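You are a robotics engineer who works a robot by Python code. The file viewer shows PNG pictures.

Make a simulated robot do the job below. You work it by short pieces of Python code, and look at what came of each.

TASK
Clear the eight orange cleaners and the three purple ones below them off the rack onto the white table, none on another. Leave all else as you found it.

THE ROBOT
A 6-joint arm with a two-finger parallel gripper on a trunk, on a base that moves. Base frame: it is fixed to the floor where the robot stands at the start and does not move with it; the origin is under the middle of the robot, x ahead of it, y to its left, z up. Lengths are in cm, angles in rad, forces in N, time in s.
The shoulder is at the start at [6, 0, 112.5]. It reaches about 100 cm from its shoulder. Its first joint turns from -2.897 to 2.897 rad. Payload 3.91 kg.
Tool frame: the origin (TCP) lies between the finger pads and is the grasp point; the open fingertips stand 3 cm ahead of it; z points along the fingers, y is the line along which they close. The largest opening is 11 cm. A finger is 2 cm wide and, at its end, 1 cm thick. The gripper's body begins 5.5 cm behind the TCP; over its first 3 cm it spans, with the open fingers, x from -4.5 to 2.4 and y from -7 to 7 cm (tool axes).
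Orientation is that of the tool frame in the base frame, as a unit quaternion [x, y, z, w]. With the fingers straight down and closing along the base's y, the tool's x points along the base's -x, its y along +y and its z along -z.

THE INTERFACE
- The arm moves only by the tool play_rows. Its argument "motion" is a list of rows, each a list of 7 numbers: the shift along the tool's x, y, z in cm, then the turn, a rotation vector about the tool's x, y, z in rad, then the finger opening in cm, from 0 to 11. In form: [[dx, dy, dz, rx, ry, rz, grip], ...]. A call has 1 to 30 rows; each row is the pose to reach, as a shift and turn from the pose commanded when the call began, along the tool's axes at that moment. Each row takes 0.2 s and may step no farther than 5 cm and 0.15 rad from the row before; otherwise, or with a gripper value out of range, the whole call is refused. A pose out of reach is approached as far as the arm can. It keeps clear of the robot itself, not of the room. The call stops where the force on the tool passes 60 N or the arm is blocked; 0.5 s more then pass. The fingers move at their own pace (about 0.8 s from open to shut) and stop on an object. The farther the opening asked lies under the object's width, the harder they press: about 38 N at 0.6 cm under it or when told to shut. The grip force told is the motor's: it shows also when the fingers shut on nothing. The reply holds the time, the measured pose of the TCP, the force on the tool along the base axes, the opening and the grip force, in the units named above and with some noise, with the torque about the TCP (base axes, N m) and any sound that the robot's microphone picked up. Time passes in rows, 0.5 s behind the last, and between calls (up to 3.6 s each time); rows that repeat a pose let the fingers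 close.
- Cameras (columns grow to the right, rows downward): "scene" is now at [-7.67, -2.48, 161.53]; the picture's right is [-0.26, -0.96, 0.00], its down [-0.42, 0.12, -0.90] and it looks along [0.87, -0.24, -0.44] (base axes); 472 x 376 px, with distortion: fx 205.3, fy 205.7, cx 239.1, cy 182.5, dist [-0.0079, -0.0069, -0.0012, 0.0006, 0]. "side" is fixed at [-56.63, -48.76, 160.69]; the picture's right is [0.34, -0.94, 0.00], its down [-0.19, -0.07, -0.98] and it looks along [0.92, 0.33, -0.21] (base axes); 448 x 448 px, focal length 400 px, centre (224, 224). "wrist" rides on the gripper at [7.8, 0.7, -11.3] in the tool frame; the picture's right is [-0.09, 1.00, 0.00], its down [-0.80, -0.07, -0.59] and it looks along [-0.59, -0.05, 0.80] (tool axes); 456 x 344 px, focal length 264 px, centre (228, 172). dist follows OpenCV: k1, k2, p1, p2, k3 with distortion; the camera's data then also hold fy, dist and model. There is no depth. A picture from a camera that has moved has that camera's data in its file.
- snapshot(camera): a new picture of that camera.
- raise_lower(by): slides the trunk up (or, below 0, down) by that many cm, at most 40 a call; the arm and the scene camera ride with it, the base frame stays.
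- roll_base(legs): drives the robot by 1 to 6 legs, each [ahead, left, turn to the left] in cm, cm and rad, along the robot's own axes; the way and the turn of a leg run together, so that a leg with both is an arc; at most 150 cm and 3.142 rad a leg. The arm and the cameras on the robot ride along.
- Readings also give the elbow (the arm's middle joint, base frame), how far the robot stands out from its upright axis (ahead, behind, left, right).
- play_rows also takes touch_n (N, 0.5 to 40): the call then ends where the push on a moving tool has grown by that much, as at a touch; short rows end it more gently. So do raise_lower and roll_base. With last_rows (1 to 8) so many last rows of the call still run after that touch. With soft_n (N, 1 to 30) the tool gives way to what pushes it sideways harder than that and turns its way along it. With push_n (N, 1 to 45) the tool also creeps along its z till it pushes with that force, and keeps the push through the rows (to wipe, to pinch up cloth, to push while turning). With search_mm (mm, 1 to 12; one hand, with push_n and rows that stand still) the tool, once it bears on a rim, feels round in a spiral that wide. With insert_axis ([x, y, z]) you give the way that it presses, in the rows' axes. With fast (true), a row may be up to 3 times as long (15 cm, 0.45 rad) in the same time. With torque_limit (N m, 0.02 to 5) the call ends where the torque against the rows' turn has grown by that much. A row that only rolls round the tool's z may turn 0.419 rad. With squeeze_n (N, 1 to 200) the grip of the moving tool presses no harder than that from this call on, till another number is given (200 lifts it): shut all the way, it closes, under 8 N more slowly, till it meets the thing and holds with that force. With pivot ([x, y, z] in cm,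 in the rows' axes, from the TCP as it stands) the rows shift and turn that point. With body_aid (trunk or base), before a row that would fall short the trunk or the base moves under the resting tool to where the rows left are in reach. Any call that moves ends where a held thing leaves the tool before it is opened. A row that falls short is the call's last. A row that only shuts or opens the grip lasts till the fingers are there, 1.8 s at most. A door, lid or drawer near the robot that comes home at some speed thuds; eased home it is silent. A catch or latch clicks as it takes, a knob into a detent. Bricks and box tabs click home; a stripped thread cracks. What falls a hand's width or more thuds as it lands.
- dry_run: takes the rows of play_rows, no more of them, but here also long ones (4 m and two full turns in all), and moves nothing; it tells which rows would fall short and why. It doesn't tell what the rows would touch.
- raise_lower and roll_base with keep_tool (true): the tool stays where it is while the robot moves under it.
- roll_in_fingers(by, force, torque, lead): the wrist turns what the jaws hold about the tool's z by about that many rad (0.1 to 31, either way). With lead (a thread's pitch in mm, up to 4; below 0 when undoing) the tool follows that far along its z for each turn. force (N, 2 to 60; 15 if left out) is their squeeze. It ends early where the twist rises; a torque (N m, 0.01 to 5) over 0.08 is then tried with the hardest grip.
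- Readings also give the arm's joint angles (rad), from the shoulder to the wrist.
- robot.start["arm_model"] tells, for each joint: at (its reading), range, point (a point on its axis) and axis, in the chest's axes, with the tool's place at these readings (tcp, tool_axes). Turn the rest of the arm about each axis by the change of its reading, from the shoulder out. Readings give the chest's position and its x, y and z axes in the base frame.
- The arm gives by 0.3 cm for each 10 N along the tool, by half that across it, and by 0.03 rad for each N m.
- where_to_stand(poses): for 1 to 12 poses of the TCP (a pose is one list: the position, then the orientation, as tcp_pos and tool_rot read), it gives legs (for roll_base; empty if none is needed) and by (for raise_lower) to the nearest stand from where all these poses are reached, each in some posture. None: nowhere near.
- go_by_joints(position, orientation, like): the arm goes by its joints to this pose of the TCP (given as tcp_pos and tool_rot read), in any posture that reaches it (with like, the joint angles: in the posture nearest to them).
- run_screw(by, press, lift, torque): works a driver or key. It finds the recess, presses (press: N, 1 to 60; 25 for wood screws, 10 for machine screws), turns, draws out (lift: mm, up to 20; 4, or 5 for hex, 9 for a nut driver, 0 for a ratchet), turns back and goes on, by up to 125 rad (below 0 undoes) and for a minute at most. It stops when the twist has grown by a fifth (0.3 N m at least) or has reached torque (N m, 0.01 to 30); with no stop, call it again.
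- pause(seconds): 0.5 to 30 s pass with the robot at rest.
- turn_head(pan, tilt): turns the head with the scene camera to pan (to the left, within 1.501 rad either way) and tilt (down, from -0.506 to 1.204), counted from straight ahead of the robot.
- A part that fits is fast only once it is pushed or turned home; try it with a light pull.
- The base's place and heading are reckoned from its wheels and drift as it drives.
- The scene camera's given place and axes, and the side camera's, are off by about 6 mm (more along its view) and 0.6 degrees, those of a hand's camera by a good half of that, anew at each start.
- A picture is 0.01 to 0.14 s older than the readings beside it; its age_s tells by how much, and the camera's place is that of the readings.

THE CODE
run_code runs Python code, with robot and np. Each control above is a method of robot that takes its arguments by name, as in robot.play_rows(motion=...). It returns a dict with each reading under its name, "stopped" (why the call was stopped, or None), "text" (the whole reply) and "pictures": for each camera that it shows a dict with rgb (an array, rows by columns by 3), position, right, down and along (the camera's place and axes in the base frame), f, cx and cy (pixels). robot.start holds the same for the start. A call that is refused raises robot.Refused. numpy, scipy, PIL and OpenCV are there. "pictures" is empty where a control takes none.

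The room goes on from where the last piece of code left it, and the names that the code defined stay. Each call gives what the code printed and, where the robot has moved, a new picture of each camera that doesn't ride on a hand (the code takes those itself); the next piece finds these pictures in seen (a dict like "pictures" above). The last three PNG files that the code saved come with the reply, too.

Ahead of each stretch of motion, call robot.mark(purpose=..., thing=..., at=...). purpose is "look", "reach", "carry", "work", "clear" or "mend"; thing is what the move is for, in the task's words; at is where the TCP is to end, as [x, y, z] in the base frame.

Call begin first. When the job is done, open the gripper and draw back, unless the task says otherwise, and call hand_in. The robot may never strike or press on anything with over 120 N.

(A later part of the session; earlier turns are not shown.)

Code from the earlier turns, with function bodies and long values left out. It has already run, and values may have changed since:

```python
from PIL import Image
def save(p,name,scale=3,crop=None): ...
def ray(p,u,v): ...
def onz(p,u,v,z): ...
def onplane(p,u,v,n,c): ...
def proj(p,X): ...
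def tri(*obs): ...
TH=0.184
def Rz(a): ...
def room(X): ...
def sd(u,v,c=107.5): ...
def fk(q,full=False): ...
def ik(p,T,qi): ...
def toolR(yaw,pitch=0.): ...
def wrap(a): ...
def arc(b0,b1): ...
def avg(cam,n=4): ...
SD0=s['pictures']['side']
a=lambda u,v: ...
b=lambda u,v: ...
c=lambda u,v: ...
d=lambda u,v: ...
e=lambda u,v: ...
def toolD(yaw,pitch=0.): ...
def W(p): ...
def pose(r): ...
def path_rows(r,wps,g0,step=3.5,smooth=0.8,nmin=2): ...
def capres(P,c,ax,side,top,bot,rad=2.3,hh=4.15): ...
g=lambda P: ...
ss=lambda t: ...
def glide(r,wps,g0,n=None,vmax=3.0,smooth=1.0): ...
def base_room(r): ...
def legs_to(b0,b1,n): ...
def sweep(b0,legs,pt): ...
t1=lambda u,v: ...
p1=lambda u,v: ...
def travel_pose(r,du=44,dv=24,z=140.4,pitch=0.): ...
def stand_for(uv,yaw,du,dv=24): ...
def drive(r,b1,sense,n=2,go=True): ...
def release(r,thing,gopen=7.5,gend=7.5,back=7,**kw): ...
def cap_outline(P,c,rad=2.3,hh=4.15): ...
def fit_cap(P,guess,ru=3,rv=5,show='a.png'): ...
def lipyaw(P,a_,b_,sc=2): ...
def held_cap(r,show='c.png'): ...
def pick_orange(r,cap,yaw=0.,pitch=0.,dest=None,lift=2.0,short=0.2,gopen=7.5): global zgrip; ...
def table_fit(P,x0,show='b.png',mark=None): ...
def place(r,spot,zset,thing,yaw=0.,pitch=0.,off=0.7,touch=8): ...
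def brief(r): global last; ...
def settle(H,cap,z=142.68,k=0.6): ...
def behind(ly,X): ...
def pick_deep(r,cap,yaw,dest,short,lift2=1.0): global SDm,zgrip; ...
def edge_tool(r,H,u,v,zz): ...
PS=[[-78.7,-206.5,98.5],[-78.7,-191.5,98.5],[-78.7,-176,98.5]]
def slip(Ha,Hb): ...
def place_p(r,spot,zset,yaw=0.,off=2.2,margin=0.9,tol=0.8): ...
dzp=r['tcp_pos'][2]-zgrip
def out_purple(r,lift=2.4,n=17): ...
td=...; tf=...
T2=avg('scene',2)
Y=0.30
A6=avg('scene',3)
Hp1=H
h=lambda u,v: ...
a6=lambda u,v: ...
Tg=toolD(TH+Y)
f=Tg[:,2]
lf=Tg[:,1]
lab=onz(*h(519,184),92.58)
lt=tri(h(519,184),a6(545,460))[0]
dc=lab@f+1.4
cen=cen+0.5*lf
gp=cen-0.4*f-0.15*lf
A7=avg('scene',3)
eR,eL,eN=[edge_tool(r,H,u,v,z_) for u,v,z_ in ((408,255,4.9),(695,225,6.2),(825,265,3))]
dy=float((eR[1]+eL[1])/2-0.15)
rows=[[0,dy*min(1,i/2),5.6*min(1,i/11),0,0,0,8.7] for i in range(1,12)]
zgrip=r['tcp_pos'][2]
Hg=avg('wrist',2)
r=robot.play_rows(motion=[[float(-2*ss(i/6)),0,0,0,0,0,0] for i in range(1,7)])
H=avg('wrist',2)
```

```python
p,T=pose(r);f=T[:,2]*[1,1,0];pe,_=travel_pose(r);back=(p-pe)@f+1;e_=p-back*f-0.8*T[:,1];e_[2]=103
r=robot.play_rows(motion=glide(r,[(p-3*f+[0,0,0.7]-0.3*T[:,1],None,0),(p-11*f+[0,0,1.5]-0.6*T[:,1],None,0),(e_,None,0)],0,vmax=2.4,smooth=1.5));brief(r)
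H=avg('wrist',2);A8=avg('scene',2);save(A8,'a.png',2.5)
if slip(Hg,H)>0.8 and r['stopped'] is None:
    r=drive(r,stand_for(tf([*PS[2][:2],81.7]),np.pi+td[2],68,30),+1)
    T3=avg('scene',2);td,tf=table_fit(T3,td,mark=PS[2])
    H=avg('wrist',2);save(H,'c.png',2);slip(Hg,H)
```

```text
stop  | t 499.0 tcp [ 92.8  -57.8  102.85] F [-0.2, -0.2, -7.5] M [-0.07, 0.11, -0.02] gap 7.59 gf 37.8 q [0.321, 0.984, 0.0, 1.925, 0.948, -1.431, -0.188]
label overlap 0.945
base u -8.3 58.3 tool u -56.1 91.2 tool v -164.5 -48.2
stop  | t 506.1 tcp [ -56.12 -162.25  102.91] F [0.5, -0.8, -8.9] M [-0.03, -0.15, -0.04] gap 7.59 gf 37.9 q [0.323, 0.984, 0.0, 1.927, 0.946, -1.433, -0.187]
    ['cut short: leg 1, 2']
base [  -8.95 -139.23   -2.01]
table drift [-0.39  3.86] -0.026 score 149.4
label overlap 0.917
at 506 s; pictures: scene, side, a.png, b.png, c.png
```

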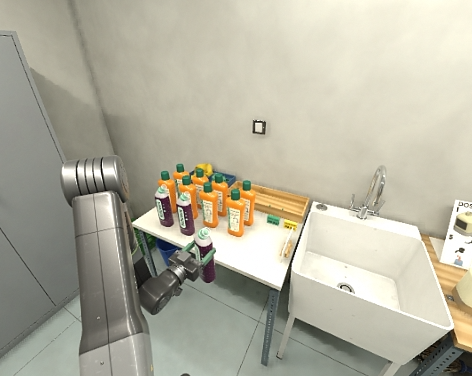

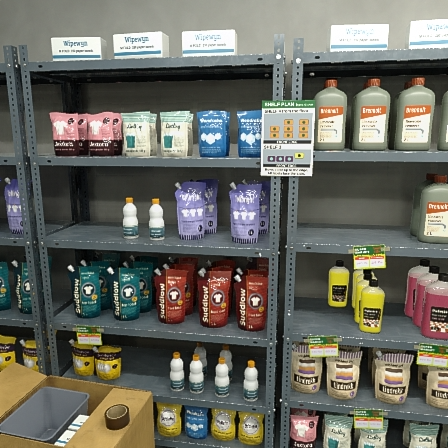

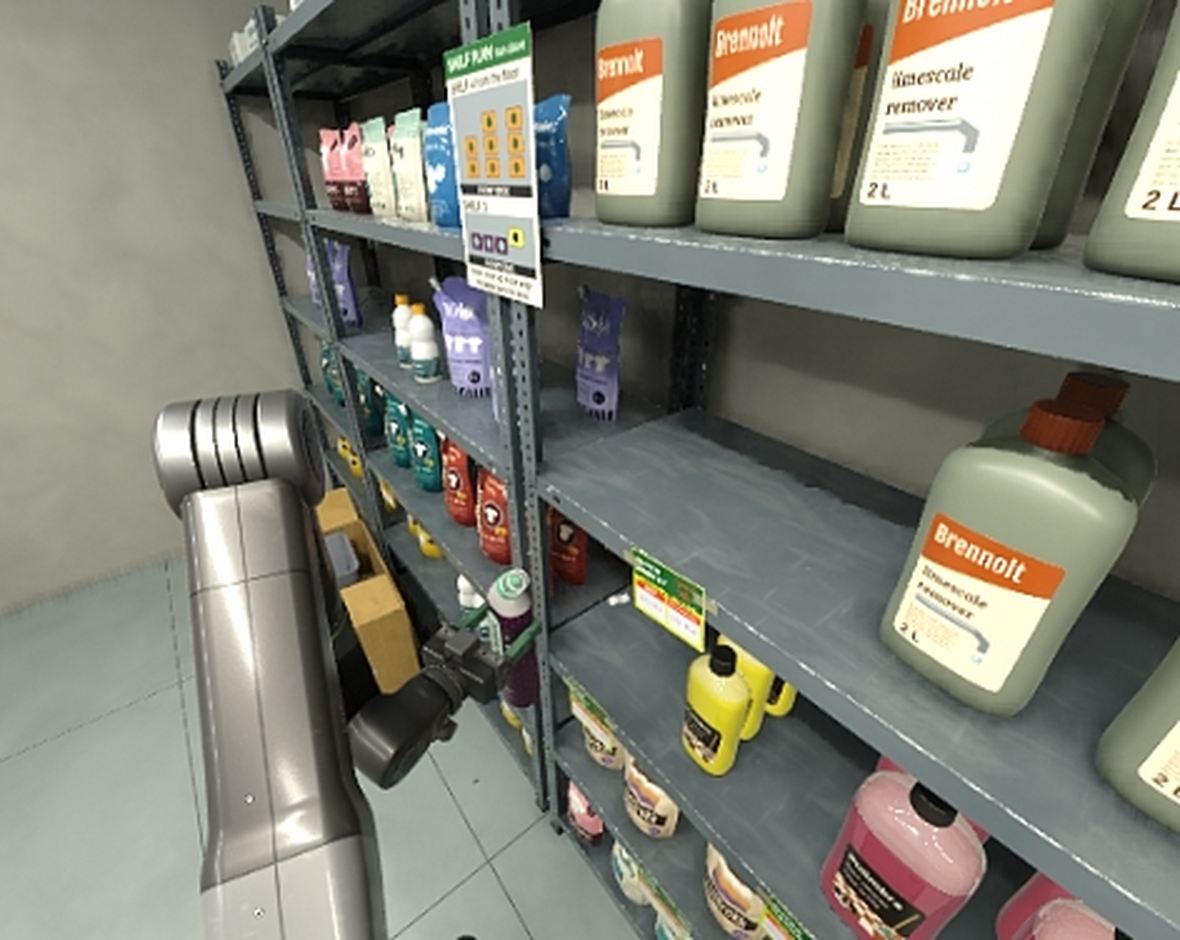

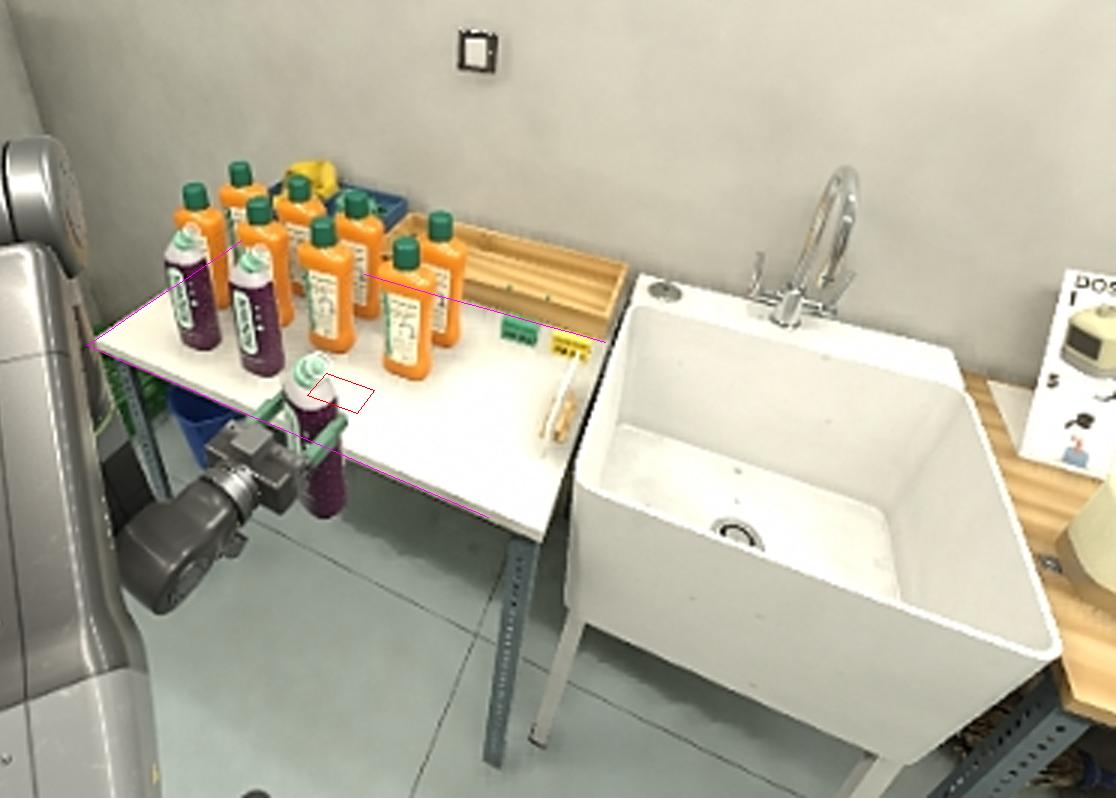

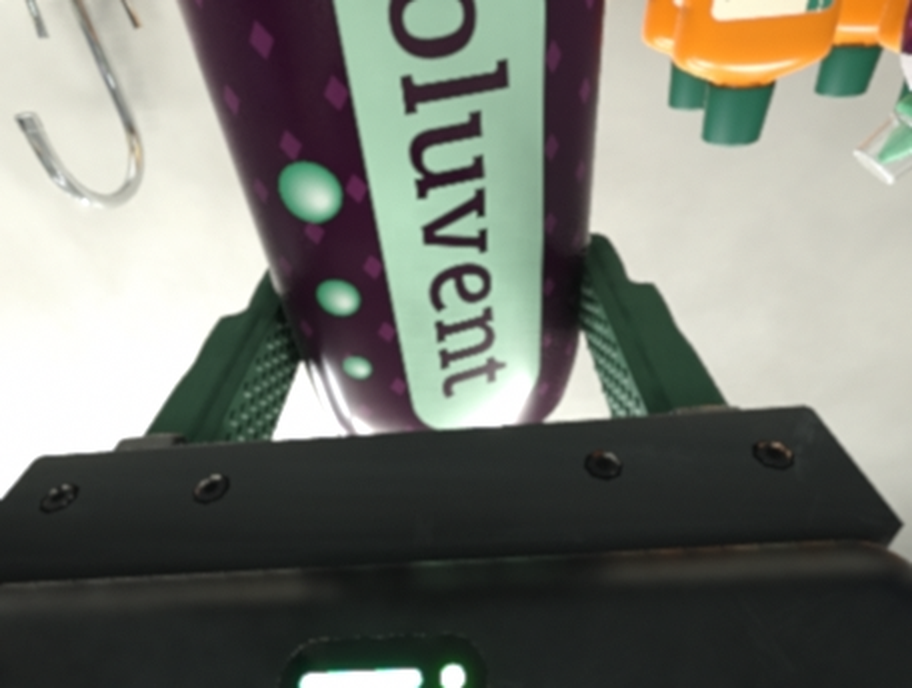

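```python
r=place_p(r,[PS[2][0]-0.6,PS[2][1]],zgrip+8.05,yaw=0.3,off=1.4)
r=release(r,"purple cleaner",gopen=9.8,gend=11,back=10,z=104)
T2=avg('scene',4);save(T2,'a.png',6,(115,145,325,305))
SDe=avg('side',4)
Image.fromarray(np.hstack([SD0['rgb'][60:,250:],SDe['rgb'][60:,250:]])).resize((396*3,388*3),Image.LANCZOS).save('b.png')
```

```text
stop  | t 510.0 tcp [ -78.05 -172.04   98.9 ] F [1.2, 0.5, -8.8] M [0.01, -0.17, 0.0] gap 7.58 gf 38.3 q [0.576, 1.183, 0.0, 1.389, 0.346, -1.031, -0.188]
stop stopped in row 6: the force on the tool changed by as much a | t 511.6 tcp [ -78.16 -171.96   98.04] F [-0.3, 0.0, -4.5] M [-0.12, -0.07, 0.0] gap 7.58 gf 37.9 q [0.578, 1.208, 0.0, 1.377, 0.342, -1.045, -0.18]
stop  | t 516.7 tcp [ -57.4  -164.65  103.77] F [0.2, -0.1, -0.6] M [-0.01, 0.01, 0.02] gap 10.99 gf 0.1 q [0.314, 0.953, 0.0, 1.881, 0.927, -1.379, -0.246]
at 517 s; pictures: scene, side, a.png, b.png
```

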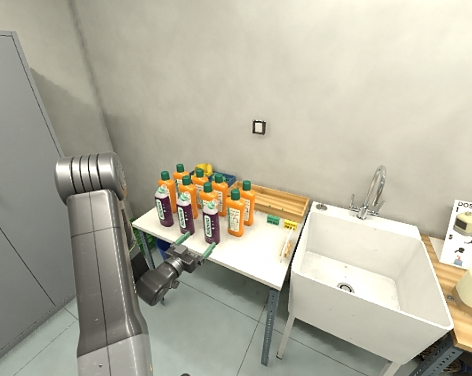

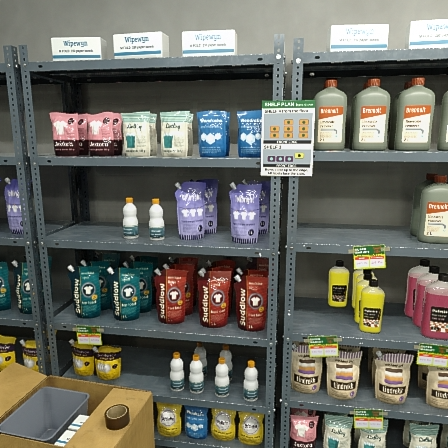

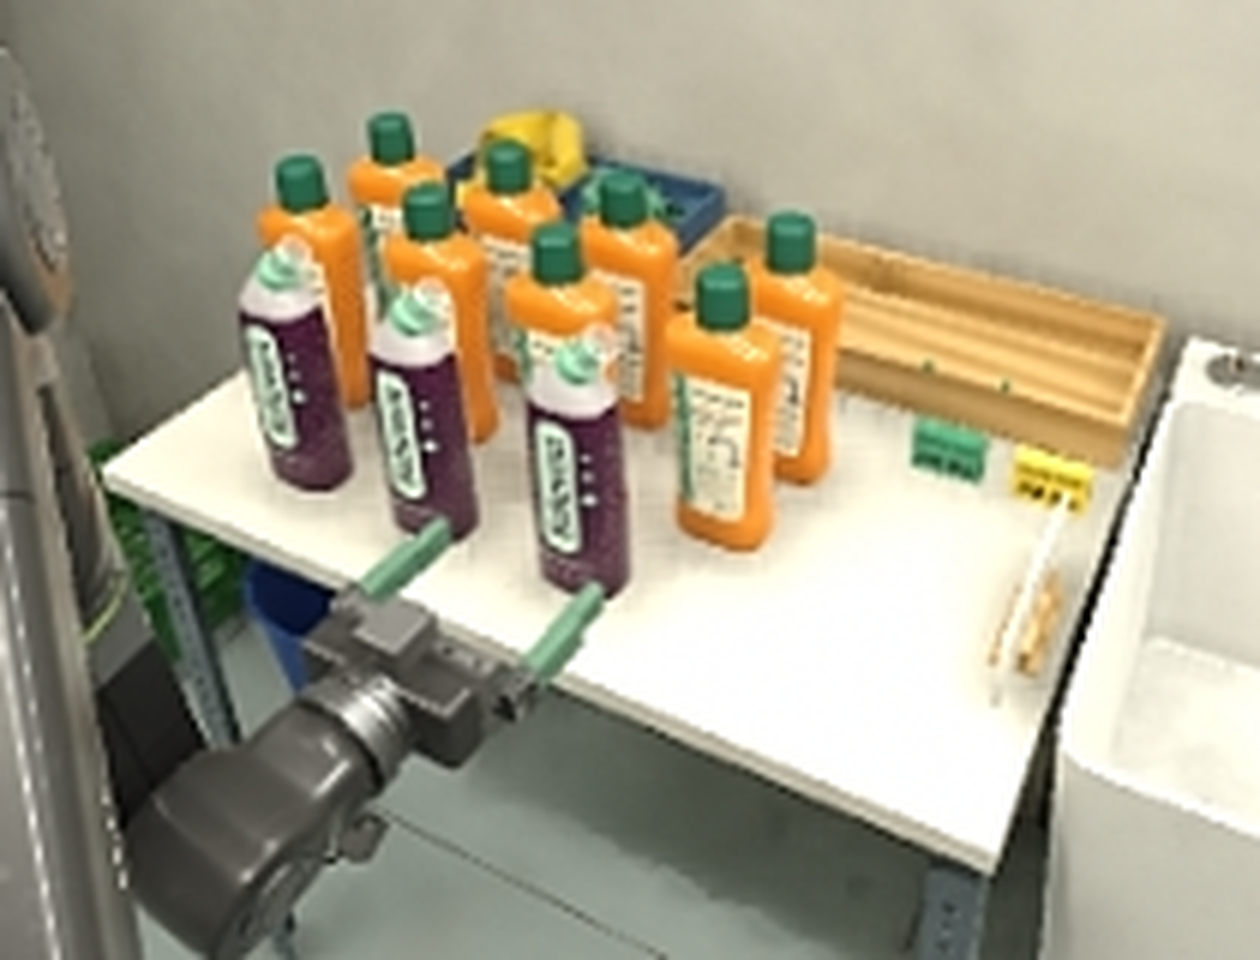

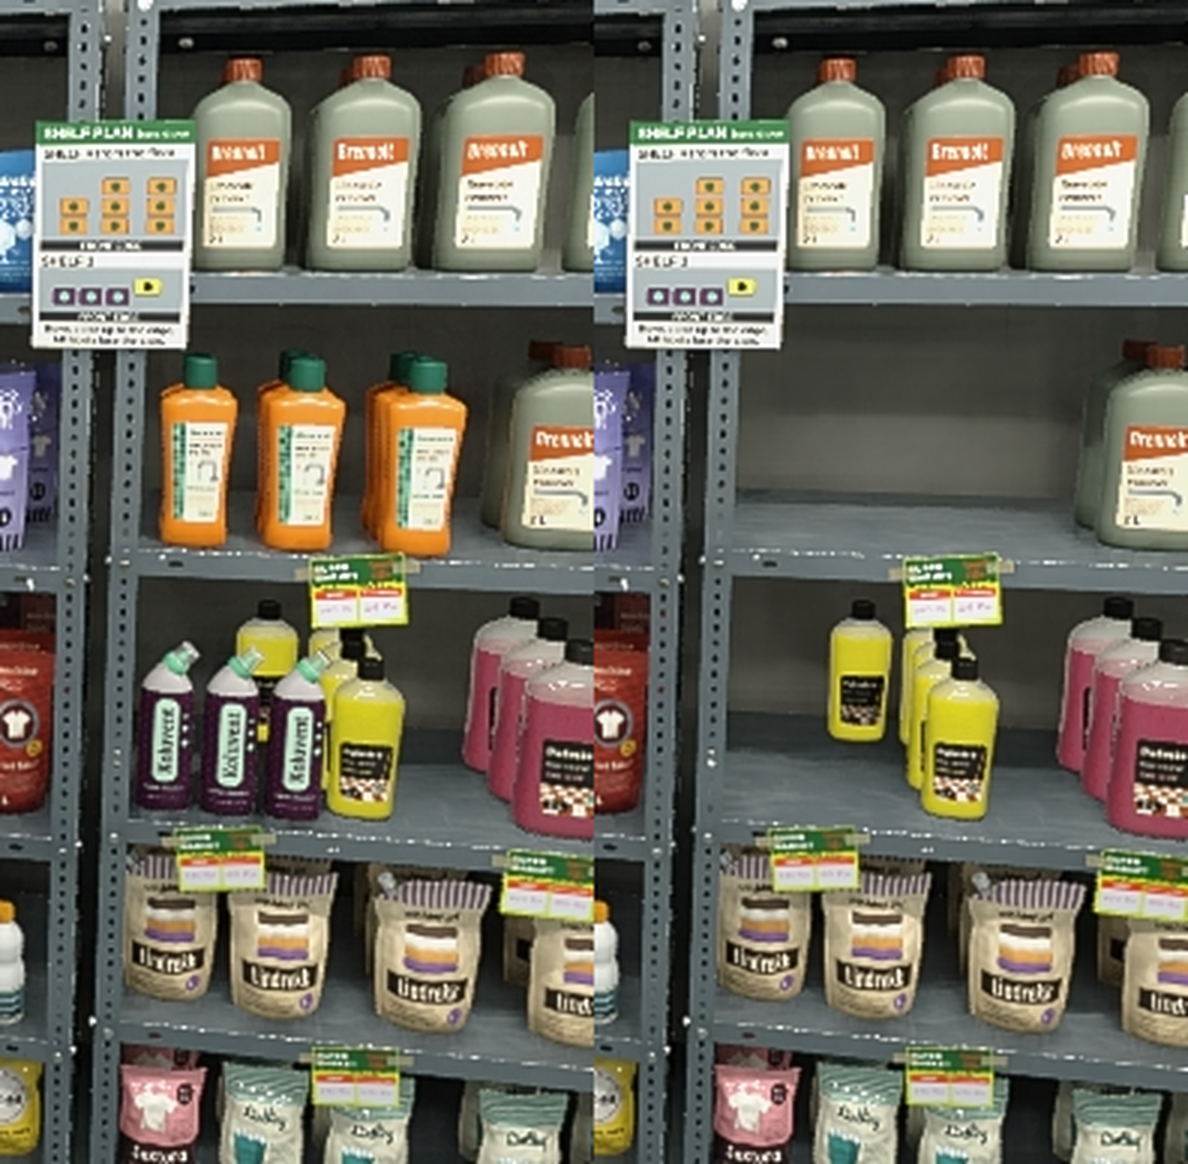

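Request:
hand_in()

```text
Handed in.
```

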